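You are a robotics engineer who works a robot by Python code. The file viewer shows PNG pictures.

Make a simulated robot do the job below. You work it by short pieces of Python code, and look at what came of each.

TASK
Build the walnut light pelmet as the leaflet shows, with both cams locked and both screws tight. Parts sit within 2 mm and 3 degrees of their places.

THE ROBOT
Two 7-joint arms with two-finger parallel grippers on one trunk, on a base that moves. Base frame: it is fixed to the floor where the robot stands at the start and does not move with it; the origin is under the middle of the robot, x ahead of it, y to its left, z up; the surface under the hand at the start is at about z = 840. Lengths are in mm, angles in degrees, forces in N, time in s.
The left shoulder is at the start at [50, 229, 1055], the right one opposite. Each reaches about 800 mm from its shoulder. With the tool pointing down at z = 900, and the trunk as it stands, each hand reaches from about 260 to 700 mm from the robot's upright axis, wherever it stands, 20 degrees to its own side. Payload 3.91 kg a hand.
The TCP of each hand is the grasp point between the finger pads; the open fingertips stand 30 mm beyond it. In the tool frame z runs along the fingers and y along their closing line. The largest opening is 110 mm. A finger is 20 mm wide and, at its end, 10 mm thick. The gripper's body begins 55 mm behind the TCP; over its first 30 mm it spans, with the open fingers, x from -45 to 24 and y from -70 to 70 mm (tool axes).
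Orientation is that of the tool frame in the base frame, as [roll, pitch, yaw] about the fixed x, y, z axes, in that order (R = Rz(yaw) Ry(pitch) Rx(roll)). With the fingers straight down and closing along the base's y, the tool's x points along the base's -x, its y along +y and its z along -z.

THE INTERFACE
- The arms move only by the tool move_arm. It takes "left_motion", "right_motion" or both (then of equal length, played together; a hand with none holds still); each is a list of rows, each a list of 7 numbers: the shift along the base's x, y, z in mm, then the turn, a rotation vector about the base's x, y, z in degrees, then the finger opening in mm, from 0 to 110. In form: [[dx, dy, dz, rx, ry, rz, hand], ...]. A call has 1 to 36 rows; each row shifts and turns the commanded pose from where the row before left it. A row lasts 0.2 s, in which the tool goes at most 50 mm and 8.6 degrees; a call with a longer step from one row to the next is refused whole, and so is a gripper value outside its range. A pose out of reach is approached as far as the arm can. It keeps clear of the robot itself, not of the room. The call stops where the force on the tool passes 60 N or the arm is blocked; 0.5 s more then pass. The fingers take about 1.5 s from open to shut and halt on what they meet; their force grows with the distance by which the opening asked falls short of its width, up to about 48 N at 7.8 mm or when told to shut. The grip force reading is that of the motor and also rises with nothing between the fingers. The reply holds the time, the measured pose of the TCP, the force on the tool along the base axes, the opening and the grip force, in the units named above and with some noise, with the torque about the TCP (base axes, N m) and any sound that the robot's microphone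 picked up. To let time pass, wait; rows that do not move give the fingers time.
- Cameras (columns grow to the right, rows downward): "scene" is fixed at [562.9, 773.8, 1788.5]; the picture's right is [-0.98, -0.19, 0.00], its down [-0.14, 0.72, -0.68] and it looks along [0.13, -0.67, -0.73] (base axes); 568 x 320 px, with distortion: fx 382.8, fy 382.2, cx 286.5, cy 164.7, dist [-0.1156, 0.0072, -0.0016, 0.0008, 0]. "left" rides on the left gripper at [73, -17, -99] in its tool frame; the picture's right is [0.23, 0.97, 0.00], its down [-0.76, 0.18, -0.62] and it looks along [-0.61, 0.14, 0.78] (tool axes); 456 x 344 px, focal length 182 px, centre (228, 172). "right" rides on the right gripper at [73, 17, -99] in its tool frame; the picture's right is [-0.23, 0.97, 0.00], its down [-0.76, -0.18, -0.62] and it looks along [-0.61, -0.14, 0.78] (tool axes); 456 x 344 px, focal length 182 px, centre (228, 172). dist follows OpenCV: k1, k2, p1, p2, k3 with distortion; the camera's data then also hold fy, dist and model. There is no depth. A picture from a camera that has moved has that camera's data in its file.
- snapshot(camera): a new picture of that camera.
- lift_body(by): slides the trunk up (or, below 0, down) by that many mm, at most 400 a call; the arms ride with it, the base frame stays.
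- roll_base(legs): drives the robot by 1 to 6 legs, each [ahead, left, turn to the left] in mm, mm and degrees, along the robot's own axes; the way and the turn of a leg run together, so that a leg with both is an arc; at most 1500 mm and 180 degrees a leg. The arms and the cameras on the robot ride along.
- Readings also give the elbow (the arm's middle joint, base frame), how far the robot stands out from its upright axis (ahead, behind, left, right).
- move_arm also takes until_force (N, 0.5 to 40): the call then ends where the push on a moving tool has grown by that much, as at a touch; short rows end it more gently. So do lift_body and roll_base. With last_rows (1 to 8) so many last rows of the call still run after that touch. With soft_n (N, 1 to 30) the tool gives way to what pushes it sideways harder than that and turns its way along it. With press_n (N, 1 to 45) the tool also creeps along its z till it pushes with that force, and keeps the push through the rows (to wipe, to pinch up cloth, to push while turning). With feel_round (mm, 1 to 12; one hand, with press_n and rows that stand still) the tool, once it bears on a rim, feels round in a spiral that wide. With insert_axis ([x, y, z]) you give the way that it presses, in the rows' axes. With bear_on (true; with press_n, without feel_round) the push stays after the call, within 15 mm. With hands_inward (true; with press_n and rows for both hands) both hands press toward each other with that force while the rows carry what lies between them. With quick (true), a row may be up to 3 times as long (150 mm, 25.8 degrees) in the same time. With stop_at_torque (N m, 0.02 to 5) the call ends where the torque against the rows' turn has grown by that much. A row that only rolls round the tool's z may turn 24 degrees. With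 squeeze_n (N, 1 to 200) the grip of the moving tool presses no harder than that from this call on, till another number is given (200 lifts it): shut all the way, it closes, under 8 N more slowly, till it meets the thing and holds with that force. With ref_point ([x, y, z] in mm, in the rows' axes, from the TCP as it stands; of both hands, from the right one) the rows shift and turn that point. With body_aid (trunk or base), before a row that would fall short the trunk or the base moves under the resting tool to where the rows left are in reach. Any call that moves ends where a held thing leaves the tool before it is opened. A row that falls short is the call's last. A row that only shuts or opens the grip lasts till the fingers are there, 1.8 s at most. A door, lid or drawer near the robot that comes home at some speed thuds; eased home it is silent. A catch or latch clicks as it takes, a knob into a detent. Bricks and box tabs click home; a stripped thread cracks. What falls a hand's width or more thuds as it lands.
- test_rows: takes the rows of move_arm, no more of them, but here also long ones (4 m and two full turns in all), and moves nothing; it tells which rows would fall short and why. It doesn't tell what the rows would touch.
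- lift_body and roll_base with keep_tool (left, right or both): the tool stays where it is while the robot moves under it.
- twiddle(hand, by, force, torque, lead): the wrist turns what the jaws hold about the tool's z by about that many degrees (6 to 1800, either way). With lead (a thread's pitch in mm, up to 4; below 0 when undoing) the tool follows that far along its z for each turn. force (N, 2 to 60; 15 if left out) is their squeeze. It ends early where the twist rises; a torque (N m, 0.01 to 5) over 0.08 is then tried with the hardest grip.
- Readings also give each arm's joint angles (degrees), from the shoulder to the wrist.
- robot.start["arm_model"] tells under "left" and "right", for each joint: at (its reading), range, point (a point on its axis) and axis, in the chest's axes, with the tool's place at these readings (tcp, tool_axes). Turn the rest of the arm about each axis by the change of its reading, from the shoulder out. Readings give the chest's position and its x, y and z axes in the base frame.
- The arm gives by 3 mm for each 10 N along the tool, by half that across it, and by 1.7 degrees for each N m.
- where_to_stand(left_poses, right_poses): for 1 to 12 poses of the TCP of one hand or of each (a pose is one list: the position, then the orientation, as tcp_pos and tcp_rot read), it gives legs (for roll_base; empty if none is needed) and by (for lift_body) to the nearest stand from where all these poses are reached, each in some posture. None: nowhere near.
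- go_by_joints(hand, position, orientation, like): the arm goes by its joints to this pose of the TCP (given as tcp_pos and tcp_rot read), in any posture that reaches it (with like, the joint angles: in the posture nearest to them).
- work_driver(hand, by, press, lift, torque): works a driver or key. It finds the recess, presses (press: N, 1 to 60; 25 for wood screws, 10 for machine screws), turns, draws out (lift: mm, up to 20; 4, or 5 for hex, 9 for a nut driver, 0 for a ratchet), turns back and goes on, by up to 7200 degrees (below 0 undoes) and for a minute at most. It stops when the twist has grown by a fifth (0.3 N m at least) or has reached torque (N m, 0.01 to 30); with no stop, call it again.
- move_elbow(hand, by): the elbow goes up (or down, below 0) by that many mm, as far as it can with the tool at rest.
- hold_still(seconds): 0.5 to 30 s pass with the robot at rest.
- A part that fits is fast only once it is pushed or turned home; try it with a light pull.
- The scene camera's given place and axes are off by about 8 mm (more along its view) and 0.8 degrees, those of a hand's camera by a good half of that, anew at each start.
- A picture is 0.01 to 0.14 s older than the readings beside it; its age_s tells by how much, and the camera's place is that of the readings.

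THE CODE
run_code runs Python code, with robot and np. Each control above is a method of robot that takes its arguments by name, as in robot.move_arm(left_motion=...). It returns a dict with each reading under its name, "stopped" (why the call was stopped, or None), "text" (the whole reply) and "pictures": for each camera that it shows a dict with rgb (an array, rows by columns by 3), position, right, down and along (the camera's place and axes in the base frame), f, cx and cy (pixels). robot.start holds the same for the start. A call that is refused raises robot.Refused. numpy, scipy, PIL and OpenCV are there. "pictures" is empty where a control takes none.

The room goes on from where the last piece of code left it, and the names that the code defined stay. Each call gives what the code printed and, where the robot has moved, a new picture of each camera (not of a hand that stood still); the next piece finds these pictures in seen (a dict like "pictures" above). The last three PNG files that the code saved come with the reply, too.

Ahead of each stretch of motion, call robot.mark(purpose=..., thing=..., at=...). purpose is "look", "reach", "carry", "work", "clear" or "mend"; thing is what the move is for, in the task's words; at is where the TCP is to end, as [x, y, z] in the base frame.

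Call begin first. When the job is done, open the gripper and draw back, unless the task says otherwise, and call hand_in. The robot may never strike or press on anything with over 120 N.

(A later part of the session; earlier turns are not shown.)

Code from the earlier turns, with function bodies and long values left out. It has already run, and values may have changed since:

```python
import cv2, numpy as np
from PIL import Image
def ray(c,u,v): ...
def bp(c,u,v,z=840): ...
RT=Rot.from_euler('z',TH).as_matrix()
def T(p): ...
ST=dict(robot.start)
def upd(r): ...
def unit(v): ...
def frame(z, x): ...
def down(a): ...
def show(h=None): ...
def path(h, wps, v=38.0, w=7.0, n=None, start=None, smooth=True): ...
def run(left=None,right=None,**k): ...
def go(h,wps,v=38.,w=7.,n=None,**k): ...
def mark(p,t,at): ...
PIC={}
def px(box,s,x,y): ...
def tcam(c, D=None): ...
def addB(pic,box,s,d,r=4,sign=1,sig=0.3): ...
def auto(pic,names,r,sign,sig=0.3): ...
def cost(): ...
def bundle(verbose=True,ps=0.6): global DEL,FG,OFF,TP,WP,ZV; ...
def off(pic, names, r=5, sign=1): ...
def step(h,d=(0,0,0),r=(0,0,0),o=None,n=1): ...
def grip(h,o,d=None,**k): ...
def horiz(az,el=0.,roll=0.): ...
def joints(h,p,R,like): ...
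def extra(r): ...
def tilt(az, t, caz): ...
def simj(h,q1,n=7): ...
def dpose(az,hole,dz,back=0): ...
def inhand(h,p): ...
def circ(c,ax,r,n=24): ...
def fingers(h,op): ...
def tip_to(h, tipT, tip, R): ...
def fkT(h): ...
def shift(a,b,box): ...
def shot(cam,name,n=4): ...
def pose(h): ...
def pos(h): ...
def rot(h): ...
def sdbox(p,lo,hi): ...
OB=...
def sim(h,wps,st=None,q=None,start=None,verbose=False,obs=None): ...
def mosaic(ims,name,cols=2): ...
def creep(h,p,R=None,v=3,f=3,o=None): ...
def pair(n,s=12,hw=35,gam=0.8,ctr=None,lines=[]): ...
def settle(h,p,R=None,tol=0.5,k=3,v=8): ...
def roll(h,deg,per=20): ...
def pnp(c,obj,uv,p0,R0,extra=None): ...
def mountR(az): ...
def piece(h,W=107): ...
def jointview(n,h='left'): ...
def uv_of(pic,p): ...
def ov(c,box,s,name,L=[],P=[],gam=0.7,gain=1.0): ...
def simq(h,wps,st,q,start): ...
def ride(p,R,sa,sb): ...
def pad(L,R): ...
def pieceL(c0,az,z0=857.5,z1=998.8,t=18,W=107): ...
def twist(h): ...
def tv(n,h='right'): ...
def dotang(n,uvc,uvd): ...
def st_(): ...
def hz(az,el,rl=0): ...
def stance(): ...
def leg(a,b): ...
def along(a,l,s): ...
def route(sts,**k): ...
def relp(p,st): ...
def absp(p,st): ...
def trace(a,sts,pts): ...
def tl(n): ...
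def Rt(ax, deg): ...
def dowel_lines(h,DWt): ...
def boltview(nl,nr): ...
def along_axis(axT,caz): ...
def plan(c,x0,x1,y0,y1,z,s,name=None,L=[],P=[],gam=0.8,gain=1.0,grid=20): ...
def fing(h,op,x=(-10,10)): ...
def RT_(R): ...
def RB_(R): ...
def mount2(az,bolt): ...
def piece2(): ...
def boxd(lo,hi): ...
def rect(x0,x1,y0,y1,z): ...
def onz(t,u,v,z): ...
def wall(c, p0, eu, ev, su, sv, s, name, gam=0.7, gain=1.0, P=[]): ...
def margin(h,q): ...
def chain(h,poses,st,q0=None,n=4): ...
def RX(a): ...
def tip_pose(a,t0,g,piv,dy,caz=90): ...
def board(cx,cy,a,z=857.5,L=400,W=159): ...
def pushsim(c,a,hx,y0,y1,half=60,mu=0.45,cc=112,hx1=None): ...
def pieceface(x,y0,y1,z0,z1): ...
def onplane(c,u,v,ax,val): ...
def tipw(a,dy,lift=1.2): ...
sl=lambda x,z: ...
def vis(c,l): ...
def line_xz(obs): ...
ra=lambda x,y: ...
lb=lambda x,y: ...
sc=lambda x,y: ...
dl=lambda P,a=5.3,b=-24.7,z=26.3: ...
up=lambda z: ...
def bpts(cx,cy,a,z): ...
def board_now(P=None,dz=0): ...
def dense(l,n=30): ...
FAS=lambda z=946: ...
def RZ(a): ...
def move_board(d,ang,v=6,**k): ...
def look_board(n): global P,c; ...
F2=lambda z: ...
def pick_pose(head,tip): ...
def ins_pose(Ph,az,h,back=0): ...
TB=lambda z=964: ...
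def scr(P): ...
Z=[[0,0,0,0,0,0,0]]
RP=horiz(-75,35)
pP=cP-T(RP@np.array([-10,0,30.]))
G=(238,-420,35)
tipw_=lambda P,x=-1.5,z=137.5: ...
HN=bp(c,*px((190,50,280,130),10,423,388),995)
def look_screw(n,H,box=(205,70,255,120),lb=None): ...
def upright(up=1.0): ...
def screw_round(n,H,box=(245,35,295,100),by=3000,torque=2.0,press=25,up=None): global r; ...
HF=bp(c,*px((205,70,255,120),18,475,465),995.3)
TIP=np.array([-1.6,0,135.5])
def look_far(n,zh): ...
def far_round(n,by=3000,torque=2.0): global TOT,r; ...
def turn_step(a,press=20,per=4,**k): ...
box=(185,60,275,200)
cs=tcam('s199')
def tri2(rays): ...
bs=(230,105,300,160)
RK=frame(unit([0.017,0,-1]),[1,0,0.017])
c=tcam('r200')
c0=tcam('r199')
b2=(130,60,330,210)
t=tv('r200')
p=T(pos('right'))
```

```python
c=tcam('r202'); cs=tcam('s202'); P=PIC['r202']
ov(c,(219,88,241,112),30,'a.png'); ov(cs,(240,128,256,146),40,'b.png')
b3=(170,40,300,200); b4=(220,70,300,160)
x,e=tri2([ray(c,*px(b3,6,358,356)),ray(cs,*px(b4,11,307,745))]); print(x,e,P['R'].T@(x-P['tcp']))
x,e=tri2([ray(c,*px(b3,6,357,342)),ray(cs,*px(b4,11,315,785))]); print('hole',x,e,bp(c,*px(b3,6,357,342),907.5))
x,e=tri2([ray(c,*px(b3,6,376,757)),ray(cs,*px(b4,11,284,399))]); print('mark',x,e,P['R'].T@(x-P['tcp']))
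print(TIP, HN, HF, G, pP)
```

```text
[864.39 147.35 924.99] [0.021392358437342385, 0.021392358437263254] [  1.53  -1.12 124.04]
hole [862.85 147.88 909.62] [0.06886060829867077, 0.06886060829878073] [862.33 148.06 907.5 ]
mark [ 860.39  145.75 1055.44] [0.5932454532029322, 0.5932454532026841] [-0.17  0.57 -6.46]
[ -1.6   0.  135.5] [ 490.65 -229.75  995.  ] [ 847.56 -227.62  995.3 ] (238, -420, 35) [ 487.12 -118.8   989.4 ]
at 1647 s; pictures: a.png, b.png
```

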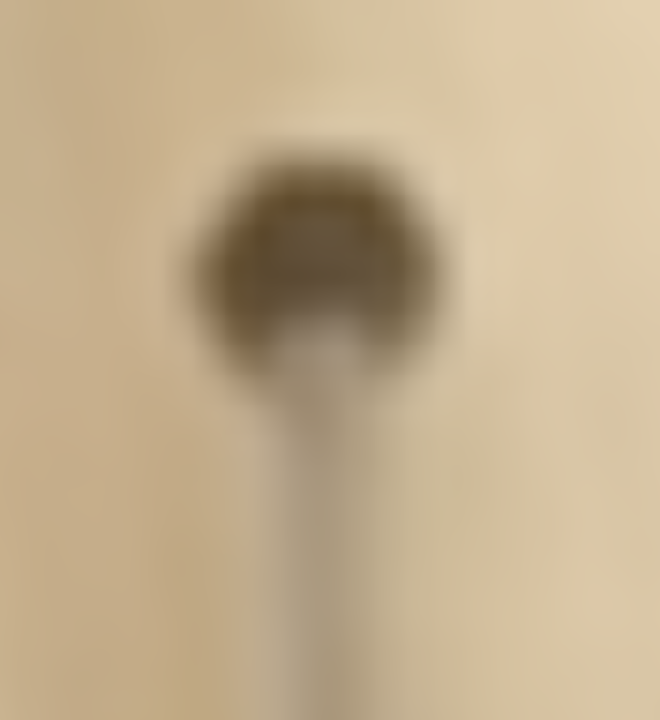

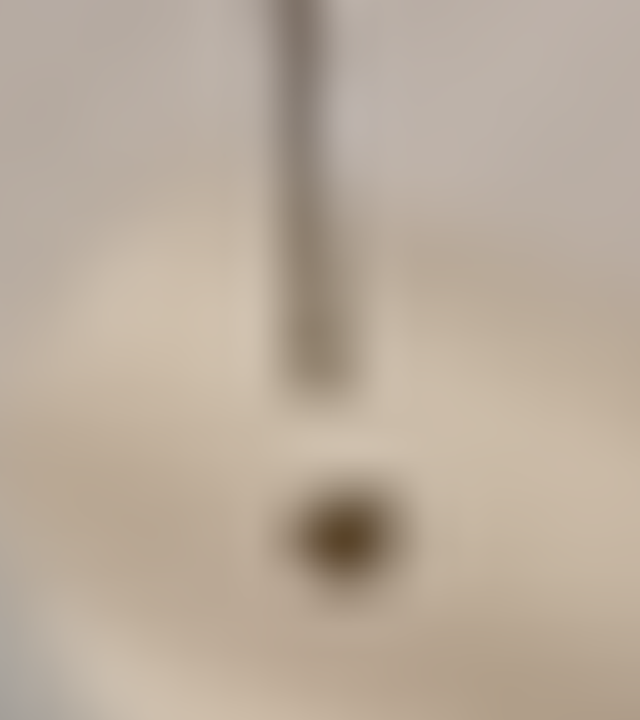

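```python
t=tv('r202')
for z in (122,124,126): print(z,onz(t,*px((219,88,241,112),30,318,322),z))
print(tri2([ray(c,*px((219,88,241,112),30,318,360)),ray(cs,*px((240,128,256,146),40,320,395))]))
print(stance(), ST['chest position'])
show()
print(OB.keys())
```

```text
122 [  2.93  -0.98 122.  ]
124 [  2.34  -1.11 124.  ]
126 [  1.75  -1.24 126.  ]
(array([863.84, 147.72, 925.06]), [0.06902408480444422, 0.06902408480433928])
[237.45 183.83  12.4 ] [278.0, 110.3, 1234.4]
left T [ 565.21  472.49 1064.76] z [-0.104, -0.813, -0.572] x [-0.071, -0.568, 0.82] op 0.2 gf 34.0 F [-0.43  0.4   0.7 ] M [0.0, 0.0, -0.01]
    j [55.5, 66.3, -57.9, 103.1, -48.9, 80.9, -80.0] elbow [ 297.81  715.65 1162.7 ]
right T [ 860.67  146.32 1048.99] z [0.018, -0.001, -1.0] x [1.0, 0.0, 0.018] op 75.4 gf 47.8 F [-0.5   0.27 -0.7 ] M [-0.03, 0.0, 0.01]
    j [85.5, 21.8, -79.3, 58.2, 80.9, -94.8, -132.3] elbow [ 637.71  -62.63 1211.1 ]
base T [237.45 183.83] hd 12.4 chest z 1234.4 t 1646.8 stopped None
dict_keys(['table', 'block', 'drivers', 'Tkey', 'leaflet', 'wall'])
at 1647 s; pictures: none, as the robot has not moved
```

```python
KT=np.array([0.5,-1.0,124.])
a=stance()
trace(a,[(200,-150,20),(228,-420,34)],[relp([860,130,1125],a),relp(T(pos('left')),a)])
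stG=(228,-420,34,1240)
pr,Rr=ride([862,135,1125],RT.T@down(0),list(a)+[1240],stG); pl,Rl=ride(T(pos('left')),RT.T@rot('left'),list(a)+[1240],stG)
print(pr,pl,Rl[:,2])
for q,e,el,wr in chain('right',[(pr,RT@Rr),((847.6,-227.6,1100),down(21)),((490.6,-230,1095),down(21))],stG): print(q,e,el)
for q,e,el,wr in chain('left',[(pl,RT@Rl),(pP+[0,0,20],RP),(pP,RP)],stG): print(q,e,el)
```

```text
[224. 101.  14.] [[848.0, 68.0], [542.0, 400.0]]
[213.  18.  16.] [[838.0, 5.0], [521.0, 327.0]]
[205. -66.  18.] [[830.0, -58.0], [503.0, 254.0]]
[ 200. -150.   20.] [[824.0, -121.0], [487.0, 179.0]]
[ 201. -218.   24.] [[822.0, -151.0], [467.0, 128.0]]
[ 206. -286.   27.] [[822.0, -181.0], [450.0, 76.0]]
[ 215. -353.   30.] [[823.0, -211.0], [437.0, 23.0]]
[ 228. -420.   34.] [[827.0, -241.0], [426.0, -31.0]]
[ 826.67 -235.49 1125.  ] [ 426.49  -30.95 1064.76] [ 0.2  -0.79 -0.57]
[  91.86   22.25  -77.22   56.39   83.9  -102.17 -133.91] 0.0 [ 696.8  -499.83 1253.97]
[  90.45   18.61  -78.4    47.25   82.3   -98.89 -138.91] 0.0 [ 691.17 -480.77 1246.4 ]
[  85.97   13.4   -77.74  113.78   90.97 -101.94  -66.93] 0.0 [ 680.44 -454.78 1222.74]
[ 54.94  65.91 -58.3  102.99 -49.37  80.4  -80.46] 0.0 [  88.41   95.04 1166.99]
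[ 53.03  52.   -64.88 104.94 -61.2   67.   -72.03] 0.0 [ 151.1    85.56 1123.42]
[ 51.21  51.33 -65.73 103.31 -62.06  66.04 -74.43] 0.0 [ 151.05   82.5  1116.14]
at 1647 s; pictures: none, as the robot has not moved
```

```python
mark('carry','green T hex key to the far screw',(862,135,1125))
r=go('right',[((862,135,1127),down(0),0)],v=28)
mark('carry','green T hex key to the far screw',(827,-235,1125))
r=route([(200,-150,20),(226,-420,34)])
show()
shot('right','r203',n=10); shot('left','l203',n=10); shot('scene','s203',n=10)
Image.fromarray(np.clip(PIC['r203']['rgb'],0,255).astype(np.uint8)).resize((1368,1032),Image.BICUBIC).save('a.png')
```

```text
left T [ 417.86  -25.27 1064.71] z [0.203, -0.794, -0.573] x [0.146, -0.555, 0.819] op 0.2 gf 35.7 F [-0.57 -1.62  0.1 ] M [0.01, -0.02, -0.05]
    j [55.5, 66.3, -57.9, 103.1, -49.0, 80.9, -80.0] elbow [  79.76   98.13 1164.9 ]
right T [ 819.46 -228.74 1126.82] z [0.005, 0.006, -1.0] x [0.929, 0.37, 0.007] op 75.4 gf 47.3 F [-0.26 -0.18 -0.7 ] M [0.01, 0.01, 0.03]
    j [92.3, 21.6, -76.0, 55.5, 83.1, -103.1, -134.5] elbow [ 686.86 -492.94 1252.1 ]
base T [ 219.75 -413.02] hd 34.0 chest z 1233.1 t 1653.8 stopped None
at 1654 s; pictures: scene, right, left, a.png
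```

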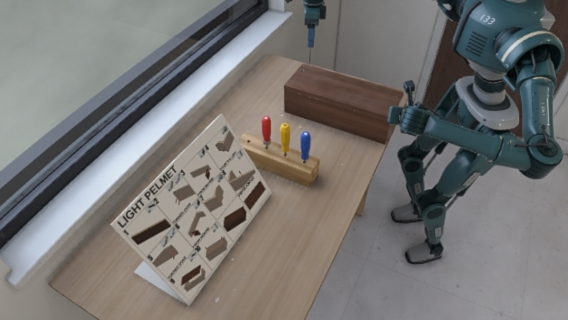

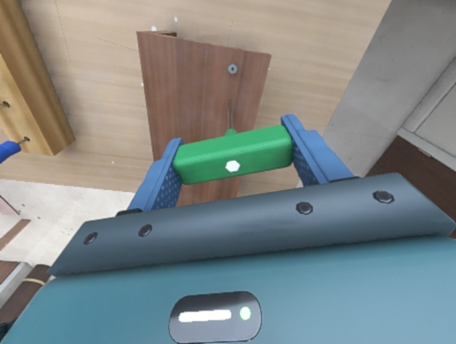

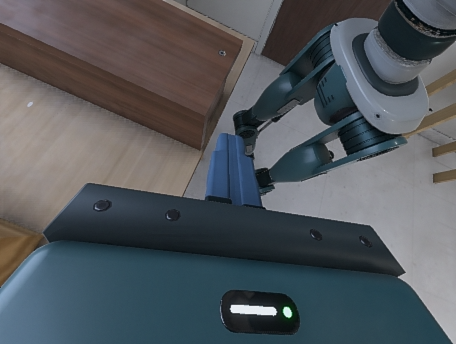

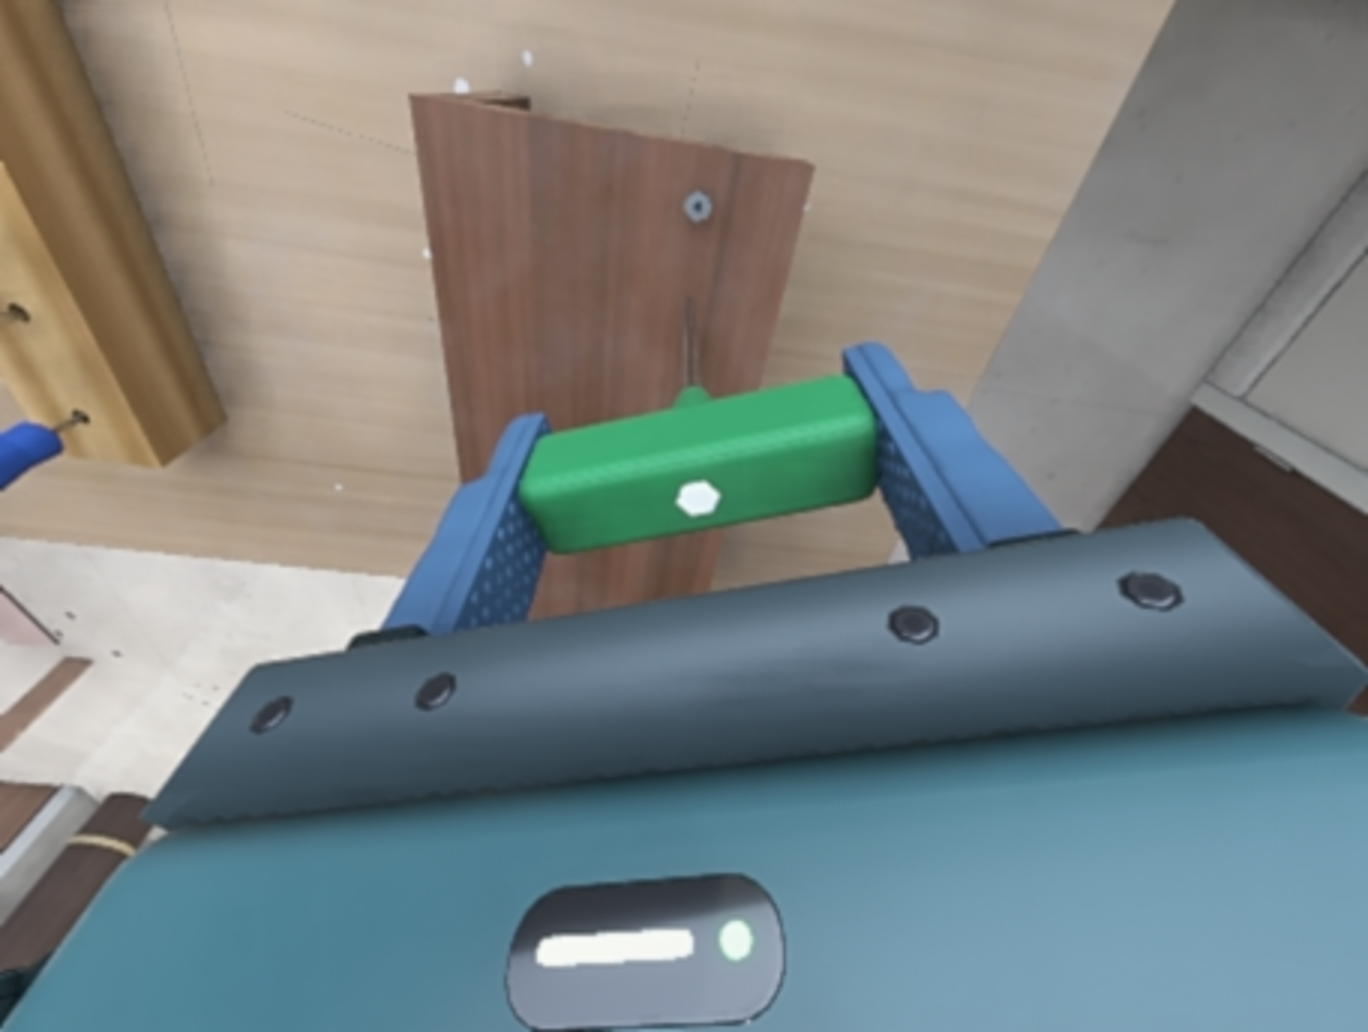

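```python
c=tcam('r203'); cl=tcam('l203')
bx=(222,59,243,79); ov(c,bx,30,'a.png',L=[circ([847.7,-227.5,968.5],[0,0,1],5)])
bl=(212,44,233,64); ov(cl,bl,30,'b.png',L=[circ([490.5,-230.5,964.3],[0,0,1],5)])
print(bp(c,232.2,68.5,968.5))
RF=down(22)
print(robot.test_rows(right_motion=path('right',[((847.7,-227.5,1099),RF,0),((847.7,-227.5,1083),RF,0)]))['text'][:300])
sim('right',[((847.7,-227.5,1099),RF,0),((847.7,-227.5,1083),RF,0)])
sim('left',[(pP+[-10,20,30],RP,0),(pP+[0,0,8],RP,0)])
print([ (j['at'],j['range']) for j in robot.start['arm_model']['right']['joints']] if 'joints' in robot.start['arm_model']['right'] else robot.start['arm_model']['right'].keys())
```

```text
[ 847.66 -225.75  968.5 ]
every row is in reach
right end q [  89.23   19.17  -77.67   46.36   81.09  -98.21 -141.53] el [ 683.98 -476.68 1233.37] err 0 near: {}
left end q [ 53.14  50.09 -65.56 103.96 -62.28  66.27 -71.48] el [ 152.     90.21 1112.01] err 0 near: {}
dict_keys(['at', 'range', 'point', 'axis', 'slides', 'tcp', 'tool_axes'])
at 1654 s; pictures: scene, a.png, b.png
```

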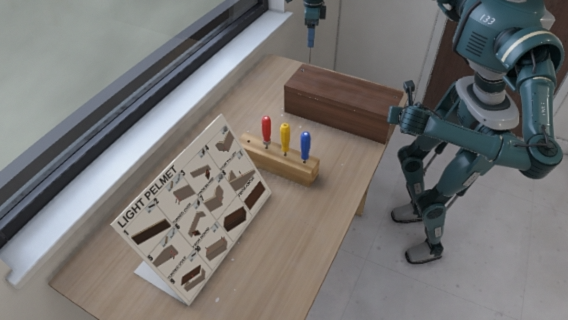

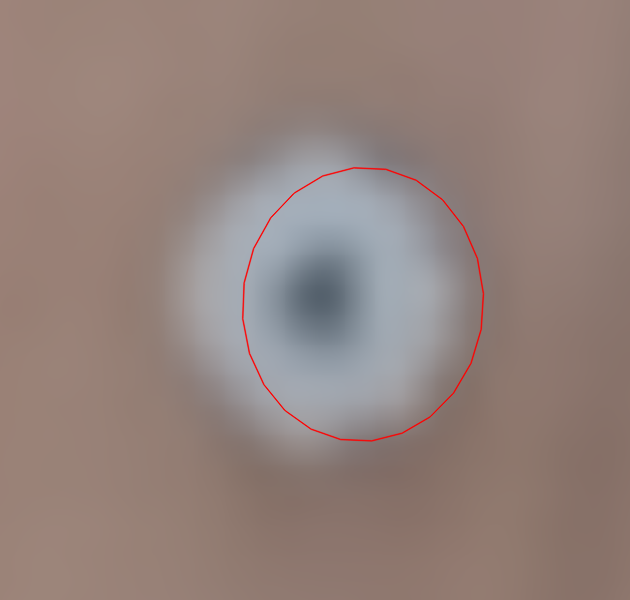

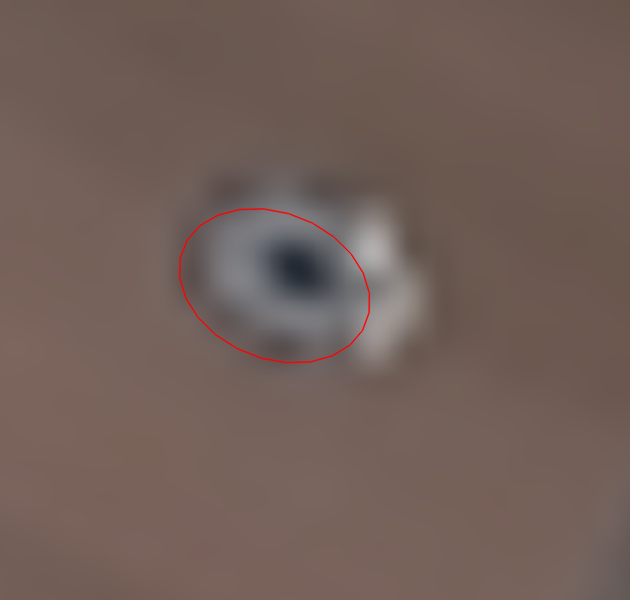

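```python
HF=np.array([847.7,-225.8,968.5])
tgt=HF+[0,0,7]-(RT.T@RF)@KT
mark('reach','top board, to hold it down; key over the far screw',pP)
Lr=path('left',[(pP+[-10,20,32],RP,0),(pP+[0,0,9],RP,0)],v=30)
Rr=path('right',[(tgt+[0,0,10],RF,0),(tgt,RF,0)],v=12,n=len(Lr))
Lr,Rr=pad(Lr,Rr)
r=run(left=Lr,right=Rr)
mark('work','hold the top board down',pP)
r=go('left',[(pP+[0,0,-5],RP,0)],v=4,until_force=5)
show('left')
r=run(left=Z*10,press_n=35,insert_axis=[0,0,-1],bear_on=True)
show()
def look_k(n,H,s=24):
    shot('right','r%d'%n,n=12); P=PIC['r%d'%n]; t=tv('r%d'%n); zz=P['tcp'][2]-H[2]
    a=ov(t,(215,82,247,115),s,None,L=[circ([KT[0],KT[1],zz],[0,0,1],5.5),circ(KT,[0,0,1],2.2)])
    Image.fromarray(a).save('a.png'); print('tip',P['tcp']+P['R']@KT,'zz',zz); return t,zz
t,zz=look_k(204,HF)
```

```text
STOP stopped in row 6 (left hand): the force on the tool changed by as much as was asked; the commanded pose now lies on the row's line, as far along as the tool got
left T [ 487.53 -118.23  990.73] z [0.219, -0.79, -0.573] x [0.147, -0.554, 0.819] op 0.2 gf 35.1 F [ 0.59 -0.24  1.6 ] M [-0.02, -0.04, 0.02]
    j [51.4, 50.1, -64.5, 103.5, -63.2, 66.1, -72.4] elbow [ 150.02   86.27 1105.5 ]
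base T [ 219.61 -412.54] hd 33.9 chest z 1234.1 t 1657.9 stopped stopped in row 6 (left hand): the force on the tool changed by as much as was asked; the commanded pose now lies on the row's line, as far along as the tool got
left T [ 488.52 -118.92  989.87] z [0.233, -0.804, -0.547] x [0.126, -0.533, 0.837] op 0.2 gf 34.1 F [-0.9   0.57 36.5 ] M [-0.67, -0.2, 0.02]
    j [50.1, 49.7, -63.6, 102.3, -61.7, 65.7, -75.0] elbow [ 146.89   80.57 1098.2 ]
right T [ 847.52 -229.46 1100.86] z [-0.001, 0.001, -1.0] x [0.926, 0.378, -0.0] op 75.4 gf 47.3 F [-0.33  0.42 -0.7 ] M [0.0, -0.04, 0.02]
    j [90.7, 18.1, -76.8, 44.5, 81.0, -100.0, -142.6] elbow [ 683.74 -475.51 1240.3 ]
base T [ 219.61 -412.54] hd 33.9 chest z 1234.5 t 1660.2 stopped None
tip [ 847.52 -228.27  976.86] zz 132.36049296384704
at 1660 s; pictures: scene, right, left, a.png
```

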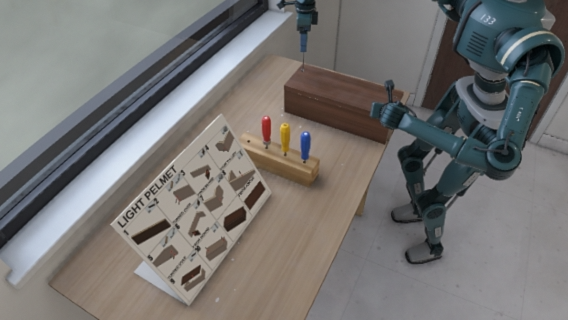

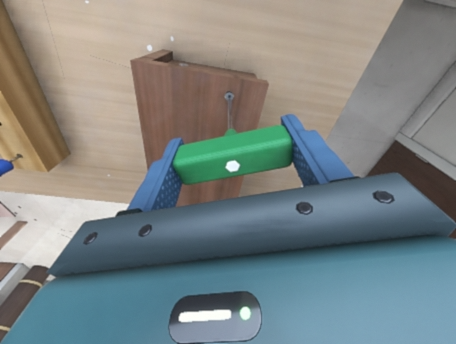

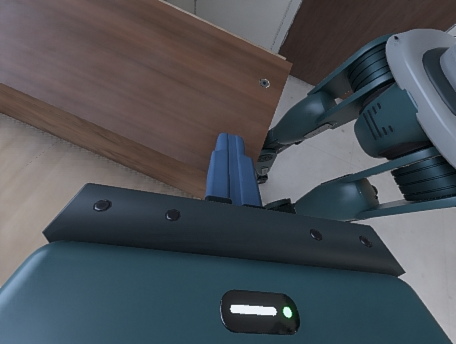

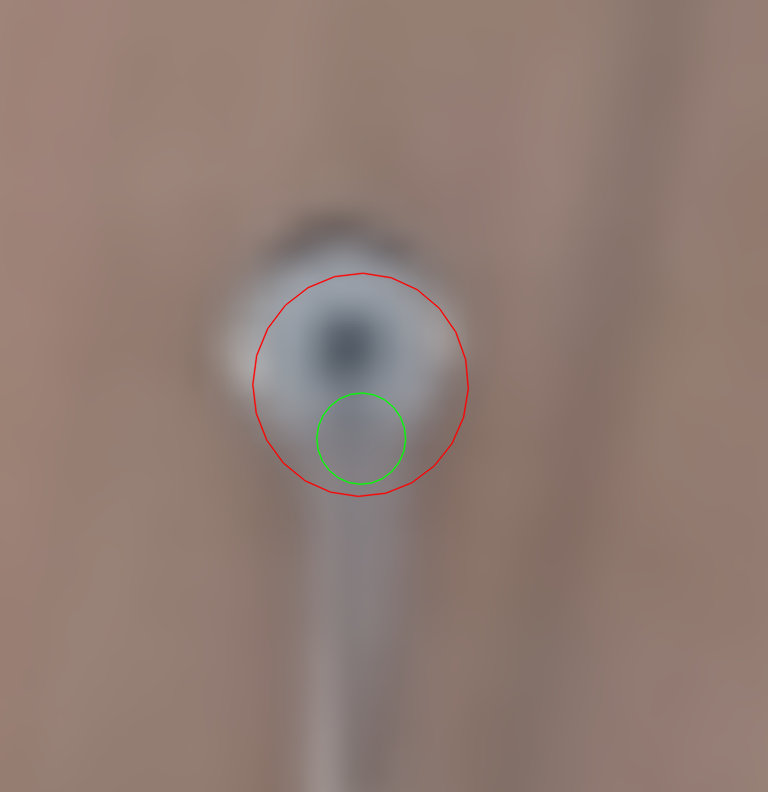

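```python
mark('work','tighten the far screw with the T hex key',(848.8,-228.3,1090))
p=T(pos('right'))
r=go('right',[(p+[1.2,1.1,-2.0],RF,0)],v=3)
t,zz=look_k(205,HF)
u,v=px((215,82,247,115),24,347,347)
show('right')
```

```text
tip [ 848.43 -225.32  975.51] zz 131.0121563939872
right T [ 848.53 -226.62 1099.51] z [-0.001, 0.001, -1.0] x [0.926, 0.379, -0.001] op 75.4 gf 47.3 F [-0.27 -0.5  -0.6 ] M [0.01, 0.0, 0.01]
    j [90.7, 17.1, -76.9, 42.7, 80.7, -99.6, -143.5] elbow [ 678.54 -469.84 1243.3 ]
base T [ 219.61 -412.54] hd 33.9 chest z 1234.5 t 1661.4 stopped None
at 1661 s; pictures: scene, a.png
```

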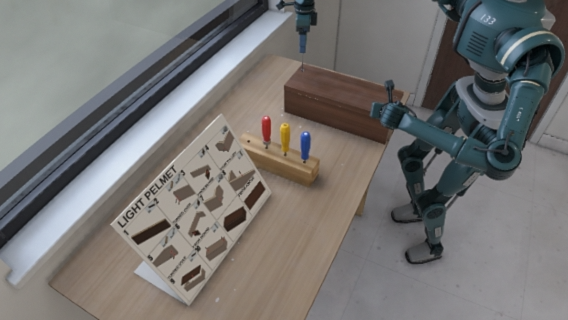

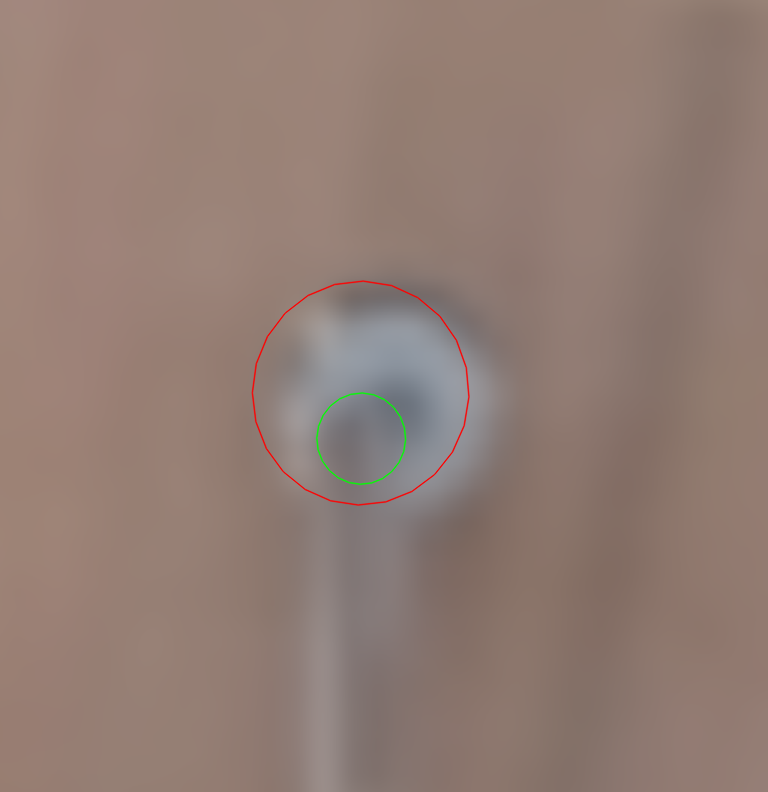

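```python
p=T(pos('right'))
r=go('right',[(p+[-0.2,-1.5,-1.0],None,0)],v=3)
t,zz=look_k(206,HF)
show('right')
```

```text
tip [ 849.08 -227.67  974.08] zz 129.57433738508234
right T [ 849.17 -228.93 1098.07] z [-0.001, 0.001, -1.0] x [0.926, 0.378, -0.001] op 75.4 gf 47.3 F [ 0.46 -0.49  0.  ] M [-0.01, -0.0, 0.01]
    j [90.5, 17.6, -76.9, 43.3, 80.7, -99.5, -143.3] elbow [ 678.42 -471.54 1242.4 ]
base T [ 219.61 -412.54] hd 33.9 chest z 1234.5 t 1661.9 stopped None
at 1662 s; pictures: scene, a.png
```

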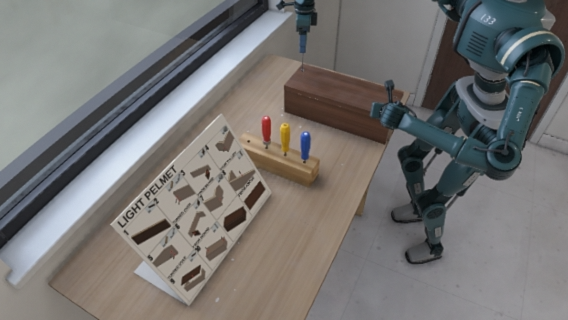

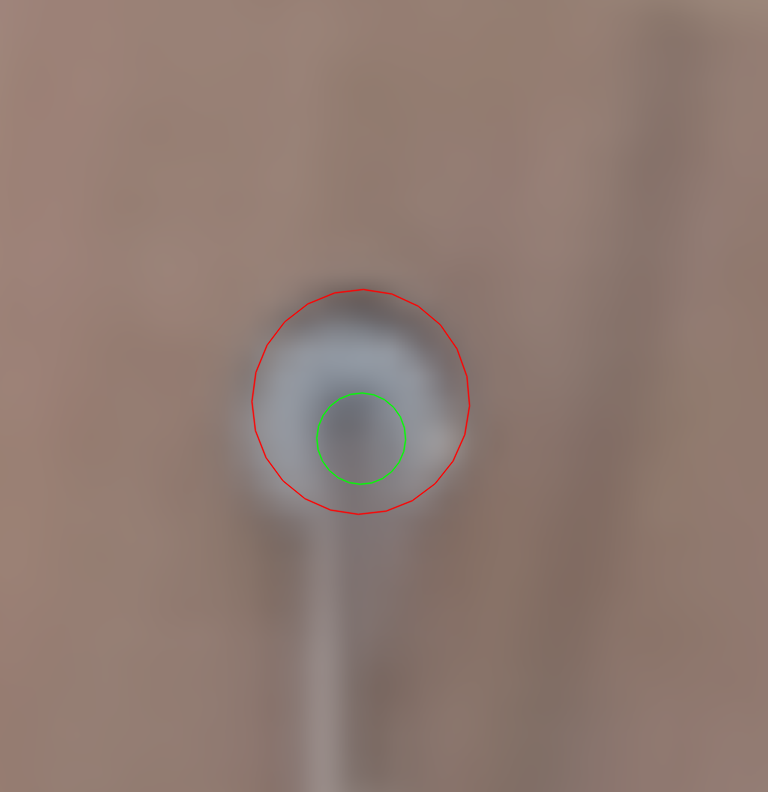

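```python
r=upd(robot.work_driver(hand='right',by=720,press=14,lift=5,torque=1.55))
print(r['text'][:700] if 'text' in r else r.keys())
show(); print('twist',twist('right'))
t,zz=look_k(207,HF)
```

```text
t: 1711.2
left_tcp_pos: [434.1, -250.7, 990.6]
left_tcp_rot: [-177.5, -56.9, -93.0]
left_ft_force: [0.8, 0.2, 33.7]
left_still pressing with: 35
left_wrist_torque: [-0.69, 0.05, 0.02]
left_opening: 0.2
left_finger_force: 35.1
left_joint angles: [50.3, 49.8, -63.5, 102.5, -61.6, 65.8, -74.7]
left_elbow: [166.1, 39.6, 1100.3]
right_tcp_pos: [749.3, -457.9, 1084.7]
right_tcp_rot: [180.0, 0.8, -84.2]
right_ft_force: [-1.0, 1.1, 1.9]
right_wrist_torque: [0.05, 0.05, -0.02]
right_opening: 75.4
right_finger_force: 47.7
right_joint angles: [80.9, 14.5, -52.1, 44.7, 57.9, -107.0, -55.8]
right_elbow: [516.0, -629.9, 1194.1]
trunk travel left (down, up): [-451.0, 52.0]
robot x, y, heading: [95.0, -457.
left T [ 488.05 -119.01  989.87] z [0.232, -0.804, -0.547] x [0.126, -0.533, 0.837] op 0.2 gf 35.1 F [ 0.71  0.42 33.7 ] M [-0.68, -0.15, 0.02]
    j [50.3, 49.8, -63.5, 102.5, -61.6, 65.8, -74.7] elbow [ 148.31   84.63 1100.3 ]
right T [ 847.9  -229.25 1084.99] z [-0.006, 0.011, -1.0] x [0.373, -0.928, -0.013] op 75.4 gf 47.7 F [-1.27  0.78  1.9 ] M [0.03, 0.06, -0.02]
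    j [80.9, 14.5, -52.1, 44.7, 57.9, -107.0, -55.8] elbow [ 672.05 -459.76 1194.1 ]
base T [ 219.61 -412.54] hd 33.9 chest z 1230.7 t 1711.2 stopped the twist has grown
twist 0.020509277110139994
tip [ 848.33 -227.94  960.99] zz 116.48509943238741
at 1711 s; pictures: scene, right, a.png
```

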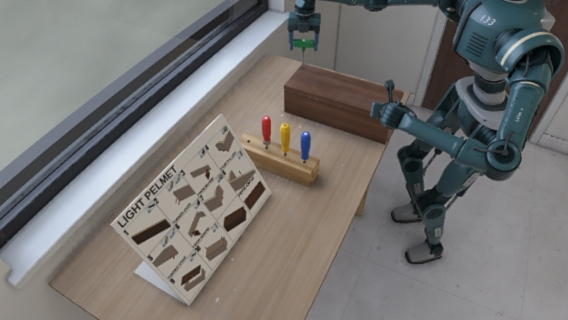

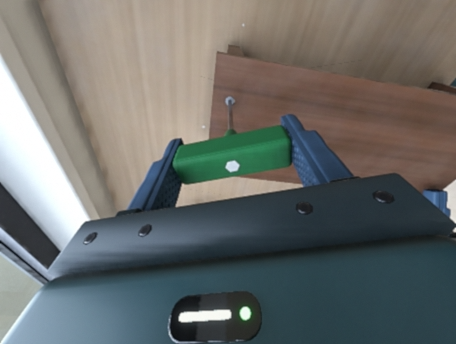

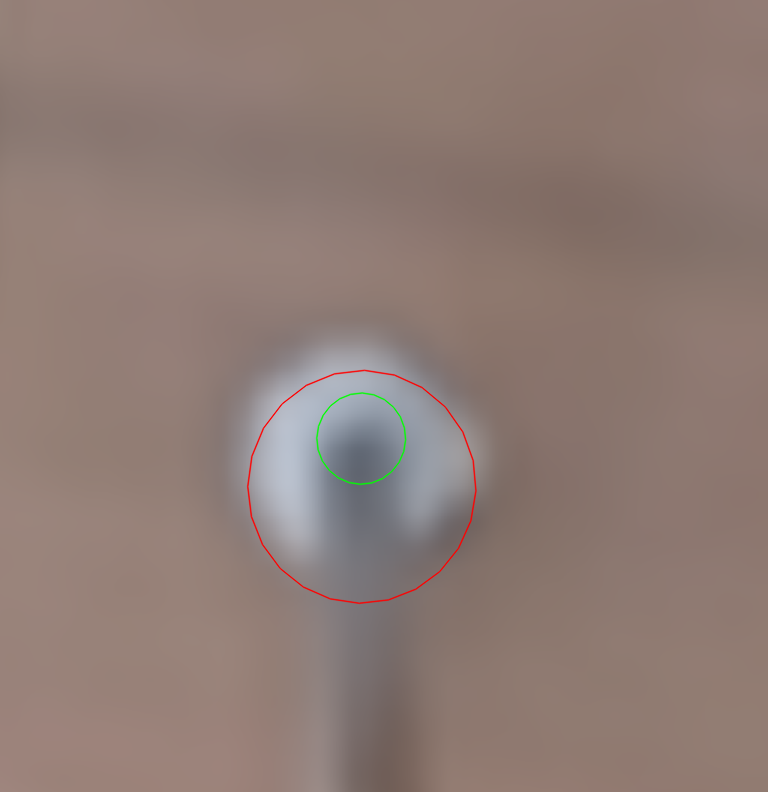

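```python
print(r['text'][690:])
```

```text
5.0, -457.6, 17.6]
stands out: [685.0, 295.0, 525.0, 364.0]
chest position: [91.2, -459.5, 1230.7]
chest axes: [[0.9535, 0.3013, 0.0024], [-0.3013, 0.9535, 0.0004], [-0.0022, -0.0011, 1.0]]
stops so far: 4
turned: 563.0
stopped: the twist has grown
at 1711 s; pictures: none, as the robot has not moved
```

```python
def caz():
    R=RT.T@rot('right'); return np.degrees(np.arctan2(R[1,0],R[0,0]))
def turn_k(a,press=12,per=2,**k):
    R=rot('right'); w=R[:,2]*a; ref=R@(KT-[0,0,1.5])
    n=max(1,int(np.ceil(abs(a)/per)))
    rr=run(right=[[0,0,0]+[float(x) for x in w/n]+[0]]*n+Z*2,press_n=press,ref_point=[float(x) for x in ref],**k)
    print('caz %.1f j7 %.1f twist %.2f op %.1f z %.1f'%(caz(),ST['right_joint angles'][6],twist('right'),ST['right_opening'],T(pos('right'))[2]),T(ST['right_ft_force']))
    return abs(twist('right'))
mark('work','snug the far screw',T(pos('right')))
print('caz',caz())
tw=turn_k(4)
for i in range(6):
    if tw>1.25: break
    tw=turn_k(2.5 if tw<0.6 else 1.5)
```

```text
caz -68.07878609128457
caz -70.5 j7 -53.9 twist -0.83 op 75.4 z 1085.7 [ 0.27 -1.28 11.6 ]
caz -70.8 j7 -53.4 twist -1.10 op 75.4 z 1084.1 [-0.44 -2.42 10.9 ]
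caz -71.7 j7 -52.5 twist -1.65 op 75.4 z 1085.2 [ 1.47 -1.45 10.5 ]
at 1714 s; pictures: scene, right
```

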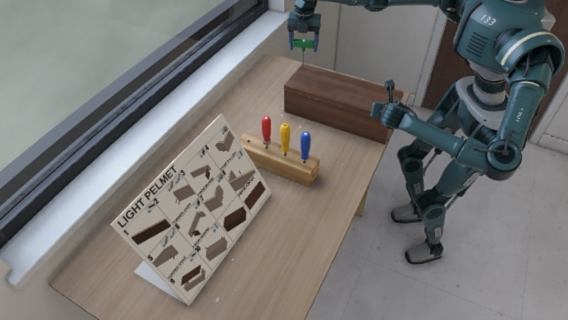

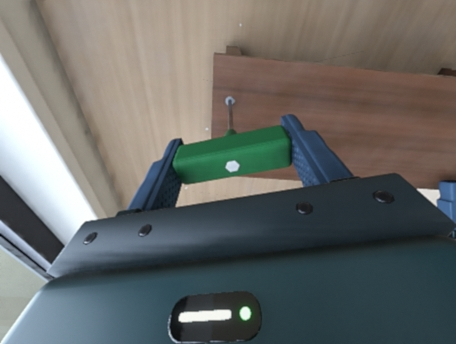

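```python
mark('clear','far screw',T(pos('right'))+[0,0,22])
R=rot('right'); ref=R@(KT-[0,0,1.5])
r=run(right=[[0,0,0.5]+[float(x) for x in -R[:,2]*2.9]+[0]]*2+Z,ref_point=[float(x) for x in ref])
print('twist',twist('right'),caz(),T(ST['right_ft_force']))
RN=down(-60); HN=np.array([490.3,-230.8,964.3])
tgt=HN+[0,0,7]-(RT.T@RN)@KT
p=T(pos('right'))
wp=[(p+[0,0,14],None,0),(p+[-30,0,26],None,0),(tgt+[30,0,14],RN,0),(tgt+[0,0,6],RN,0),(tgt,RN,0)]
print(robot.test_rows(right_motion=path('right',wp))['text'][:300]); sim('right',wp)
```

```text
twist 0.010243856239600606 -68.98368924106069 [-0.7 -0.1  9.6]
every row is in reach
right end q [  75.78   11.67  -66.63  114.85   85.24 -114.12   13.19] el [ 662.66 -444.61 1164.31] err 0 near: {}
at 1715 s; pictures: scene
```

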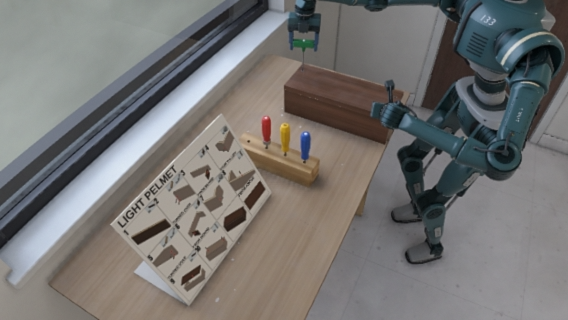

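```python
print(robot.start['arm_model']['right']['range'])
r=go('right',[(p+[0,0,14],None,0)],v=6)
show('right')
shot('right','r208',n=12)
mark('carry','green T hex key to the near screw',tgt)
r=go('right',wp[1:],v=34)
show()
t,zz=look_k(209,HN)
ov(tv('r208'),(215,80,247,115),24,'b.png')
shot('left','l209',n=12); cl=tcam('l209'); P=PIC['r209']
ov(cl,(245,55,285,100),18,'c.png',L=[circ(HN,[0,0,1],5),[P['tcp']+P['R']@(KT-[0,0,30]),P['tcp']+P['R']@KT]])
```

```text
[[-66.0, 170.0], [-23.0, 147.0], [-147.0, 147.0], [2.0, 144.0], [-164.0, 164.0], [-115.0, 115.0], [-172.0, 172.0]]
right T [ 847.17 -228.22 1093.56] z [-0.003, 0.009, -1.0] x [0.357, -0.934, -0.01] op 75.4 gf 47.3 F [-0.09 -0.76 -0.6 ] M [-0.02, 0.04, 0.0]
    j [81.9, 13.8, -51.7, 43.6, 57.4, -107.7, -55.2] elbow [ 672.89 -458.36 1200.5 ]
base T [ 219.61 -412.54] hd 33.9 chest z 1230.8 t 1715.8 stopped None
left T [ 489.74 -118.35  989.93] z [0.233, -0.805, -0.546] x [0.125, -0.532, 0.838] op 0.2 gf 35.2 F [-0.81 -0.44 34.1 ] M [-0.67, -0.16, -0.01]
    j [50.6, 49.9, -64.0, 102.4, -61.4, 65.6, -74.9] elbow [ 151.77   87.41 1102.4 ]
right T [ 488.56 -232.41 1092.11] z [-0.002, -0.002, -1.0] x [0.504, -0.864, 0.001] op 75.4 gf 47.9 F [-0.78  0.19 -0.1 ] M [0.01, -0.02, -0.01]
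    j [91.0, 15.8, -81.3, 114.2, 94.8, -97.8, 12.4] elbow [ 676.95 -461.55 1240.5 ]
base T [ 219.61 -412.54] hd 33.9 chest z 1232.0 t 1718.8 stopped None
tip [ 489.41 -232.65  968.11] zz 127.8089646999897
at 1719 s; pictures: scene, right, a.png, b.png, c.png
```

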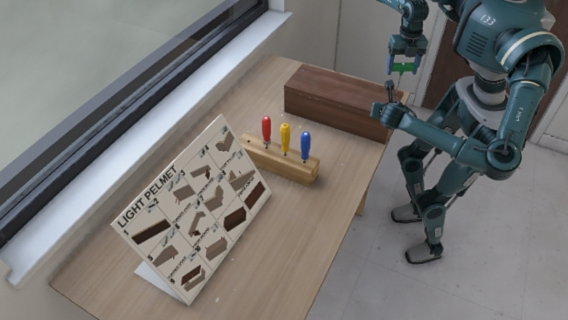

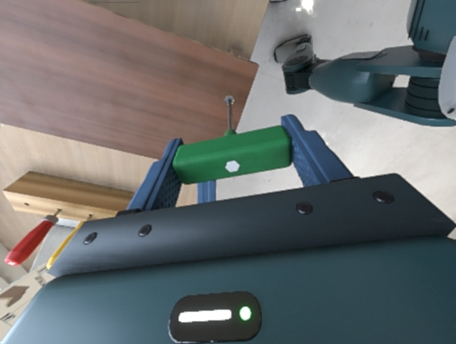

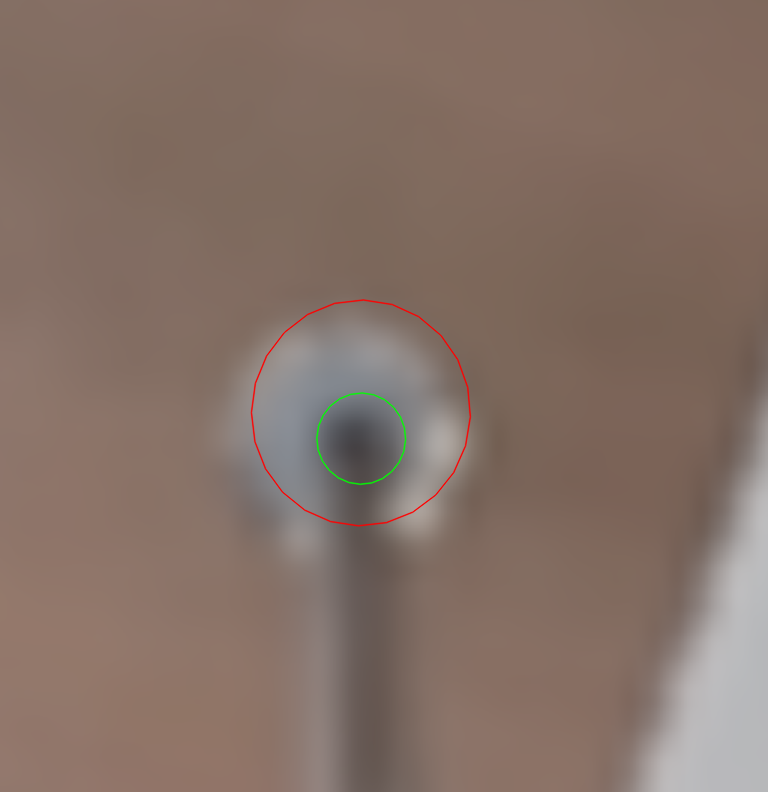

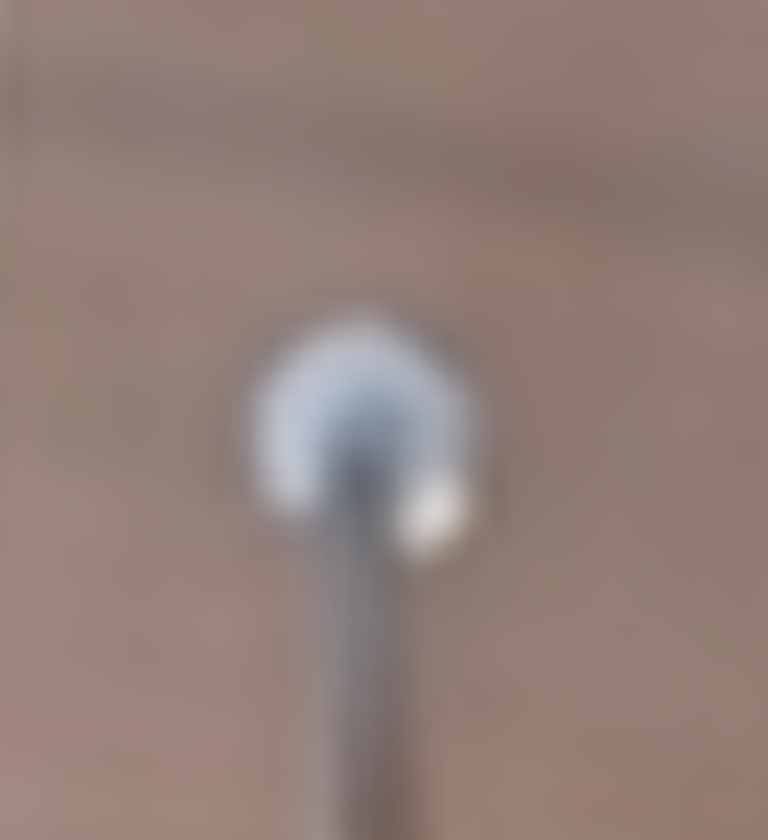

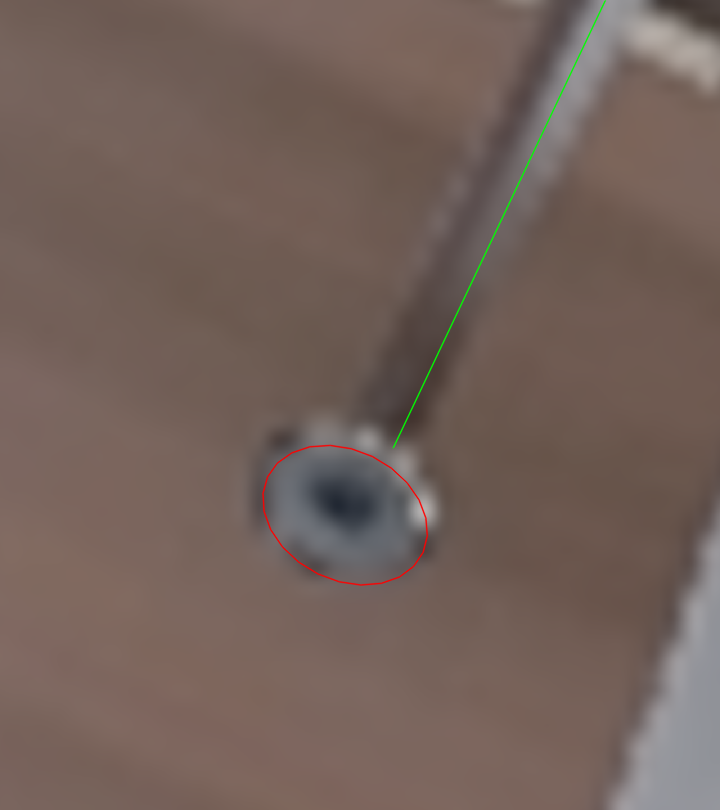

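```python
mark('work','tighten the near screw with the T hex key',(489,-231,1085))
r=upd(robot.work_driver(hand='right',by=240,press=14,lift=5,torque=1.55))
print(r['text'][-200:])
show(); print('twist',twist('right'),caz())
t,zz=look_k(210,HN)
shot('left','l210',n=12); cl=tcam('l210'); P=PIC['r210']
ov(cl,(245,55,285,100),18,'c.png',L=[circ(HN,[0,0,1],5),[P['tcp']+P['R']@(KT-[0,0,30]),P['tcp']+P['R']@KT]])
```

```text
526.0, 353.0]
chest position: [92.2, -460.7, 1231.8]
chest axes: [[0.9535, 0.3012, 0.0023], [-0.3012, 0.9535, 0.0004], [-0.0021, -0.0011, 1.0]]
stops so far: 4
turned: 3.0
stopped: the twist has grown
left T [ 489.62 -118.42  989.93] z [0.233, -0.805, -0.546] x [0.124, -0.532, 0.838] op 0.2 gf 35.4 F [-0.27 -0.5  35.5 ] M [-0.64, -0.15, 0.01]
    j [50.6, 49.9, -64.0, 102.4, -61.4, 65.6, -74.9] elbow [ 151.77   87.41 1102.4 ]
right T [ 487.23 -232.69 1085.02] z [0.011, 0.024, -1.0] x [-0.35, -0.937, -0.026] op 75.4 gf 47.4 F [-2.04 -0.49 -0.1 ] M [0.08, 0.1, 0.01]
    j [89.8, 16.3, -81.7, 115.9, 92.2, -96.9, 63.9] elbow [ 681.66 -466.95 1235.  ]
base T [ 219.61 -412.54] hd 33.9 chest z 1231.8 t 1738.6 stopped the twist has grown
twist -0.0069004096458254 -110.46426169401563
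tip [ 489.37 -230.57  961.05] zz 120.71792429352354
at 1739 s; pictures: scene, right, a.png, c.png
```

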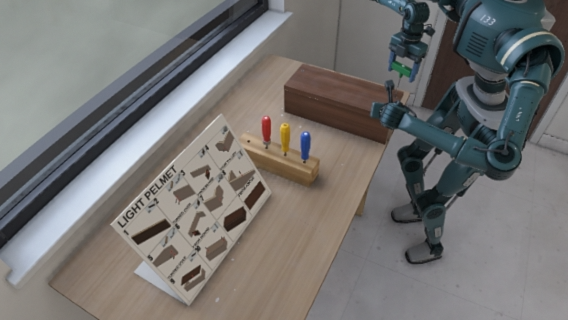

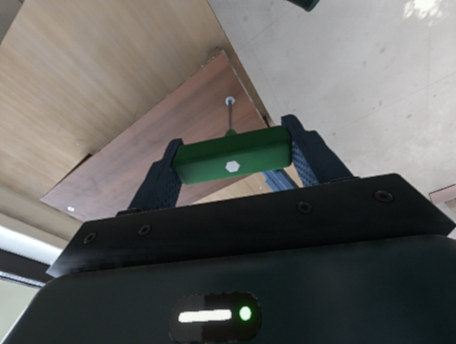

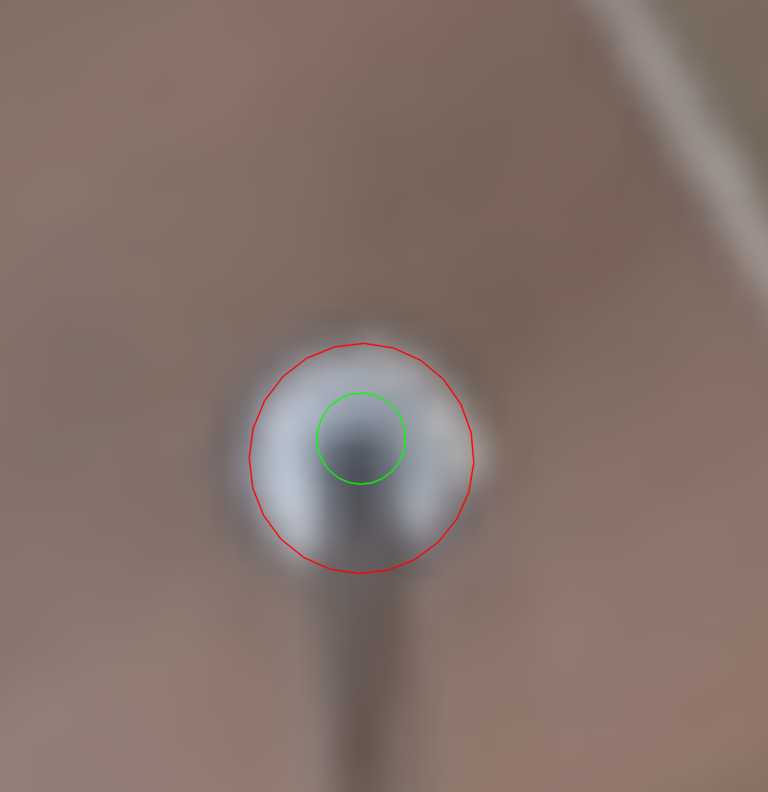

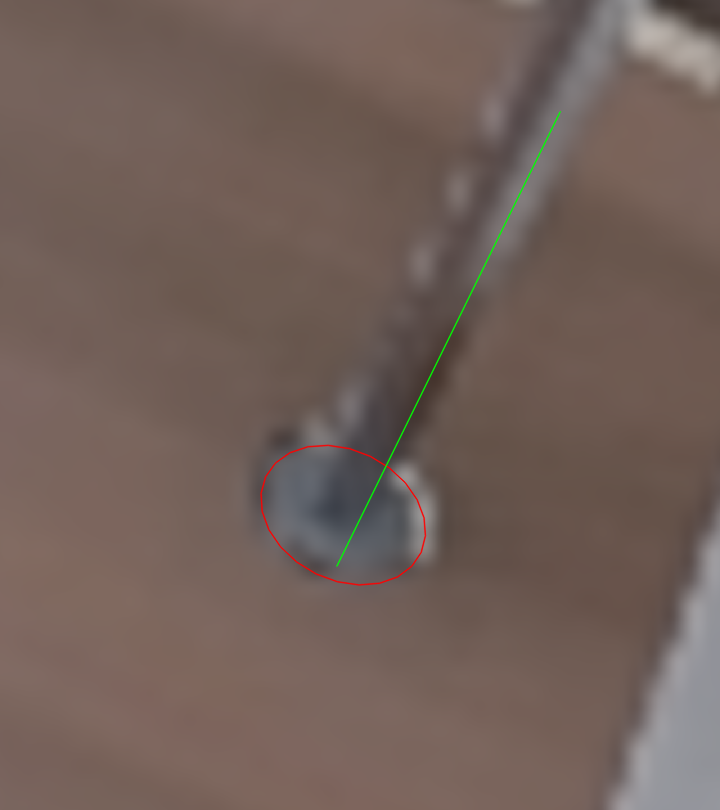

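```python
mark('work','snug the near screw',T(pos('right')))
print('caz',caz())
tw=turn_k(4)
for i in range(6):
    if tw>1.45: break
    tw=turn_k(2.5 if tw<0.6 else 1.5 if tw<1.2 else 1.0)
```

```text
caz -110.46426169401563
caz -114.2 j7 67.6 twist 0.02 op 75.4 z 1084.3 [-0.71 -1.14 10.1 ]
caz -115.6 j7 68.9 twist -0.49 op 75.4 z 1084.2 [-0.89 -0.88 14.  ]
caz -116.2 j7 69.5 twist -1.50 op 75.4 z 1084.5 [-0.28 -0.81 10.5 ]
at 1742 s; pictures: scene, right
```

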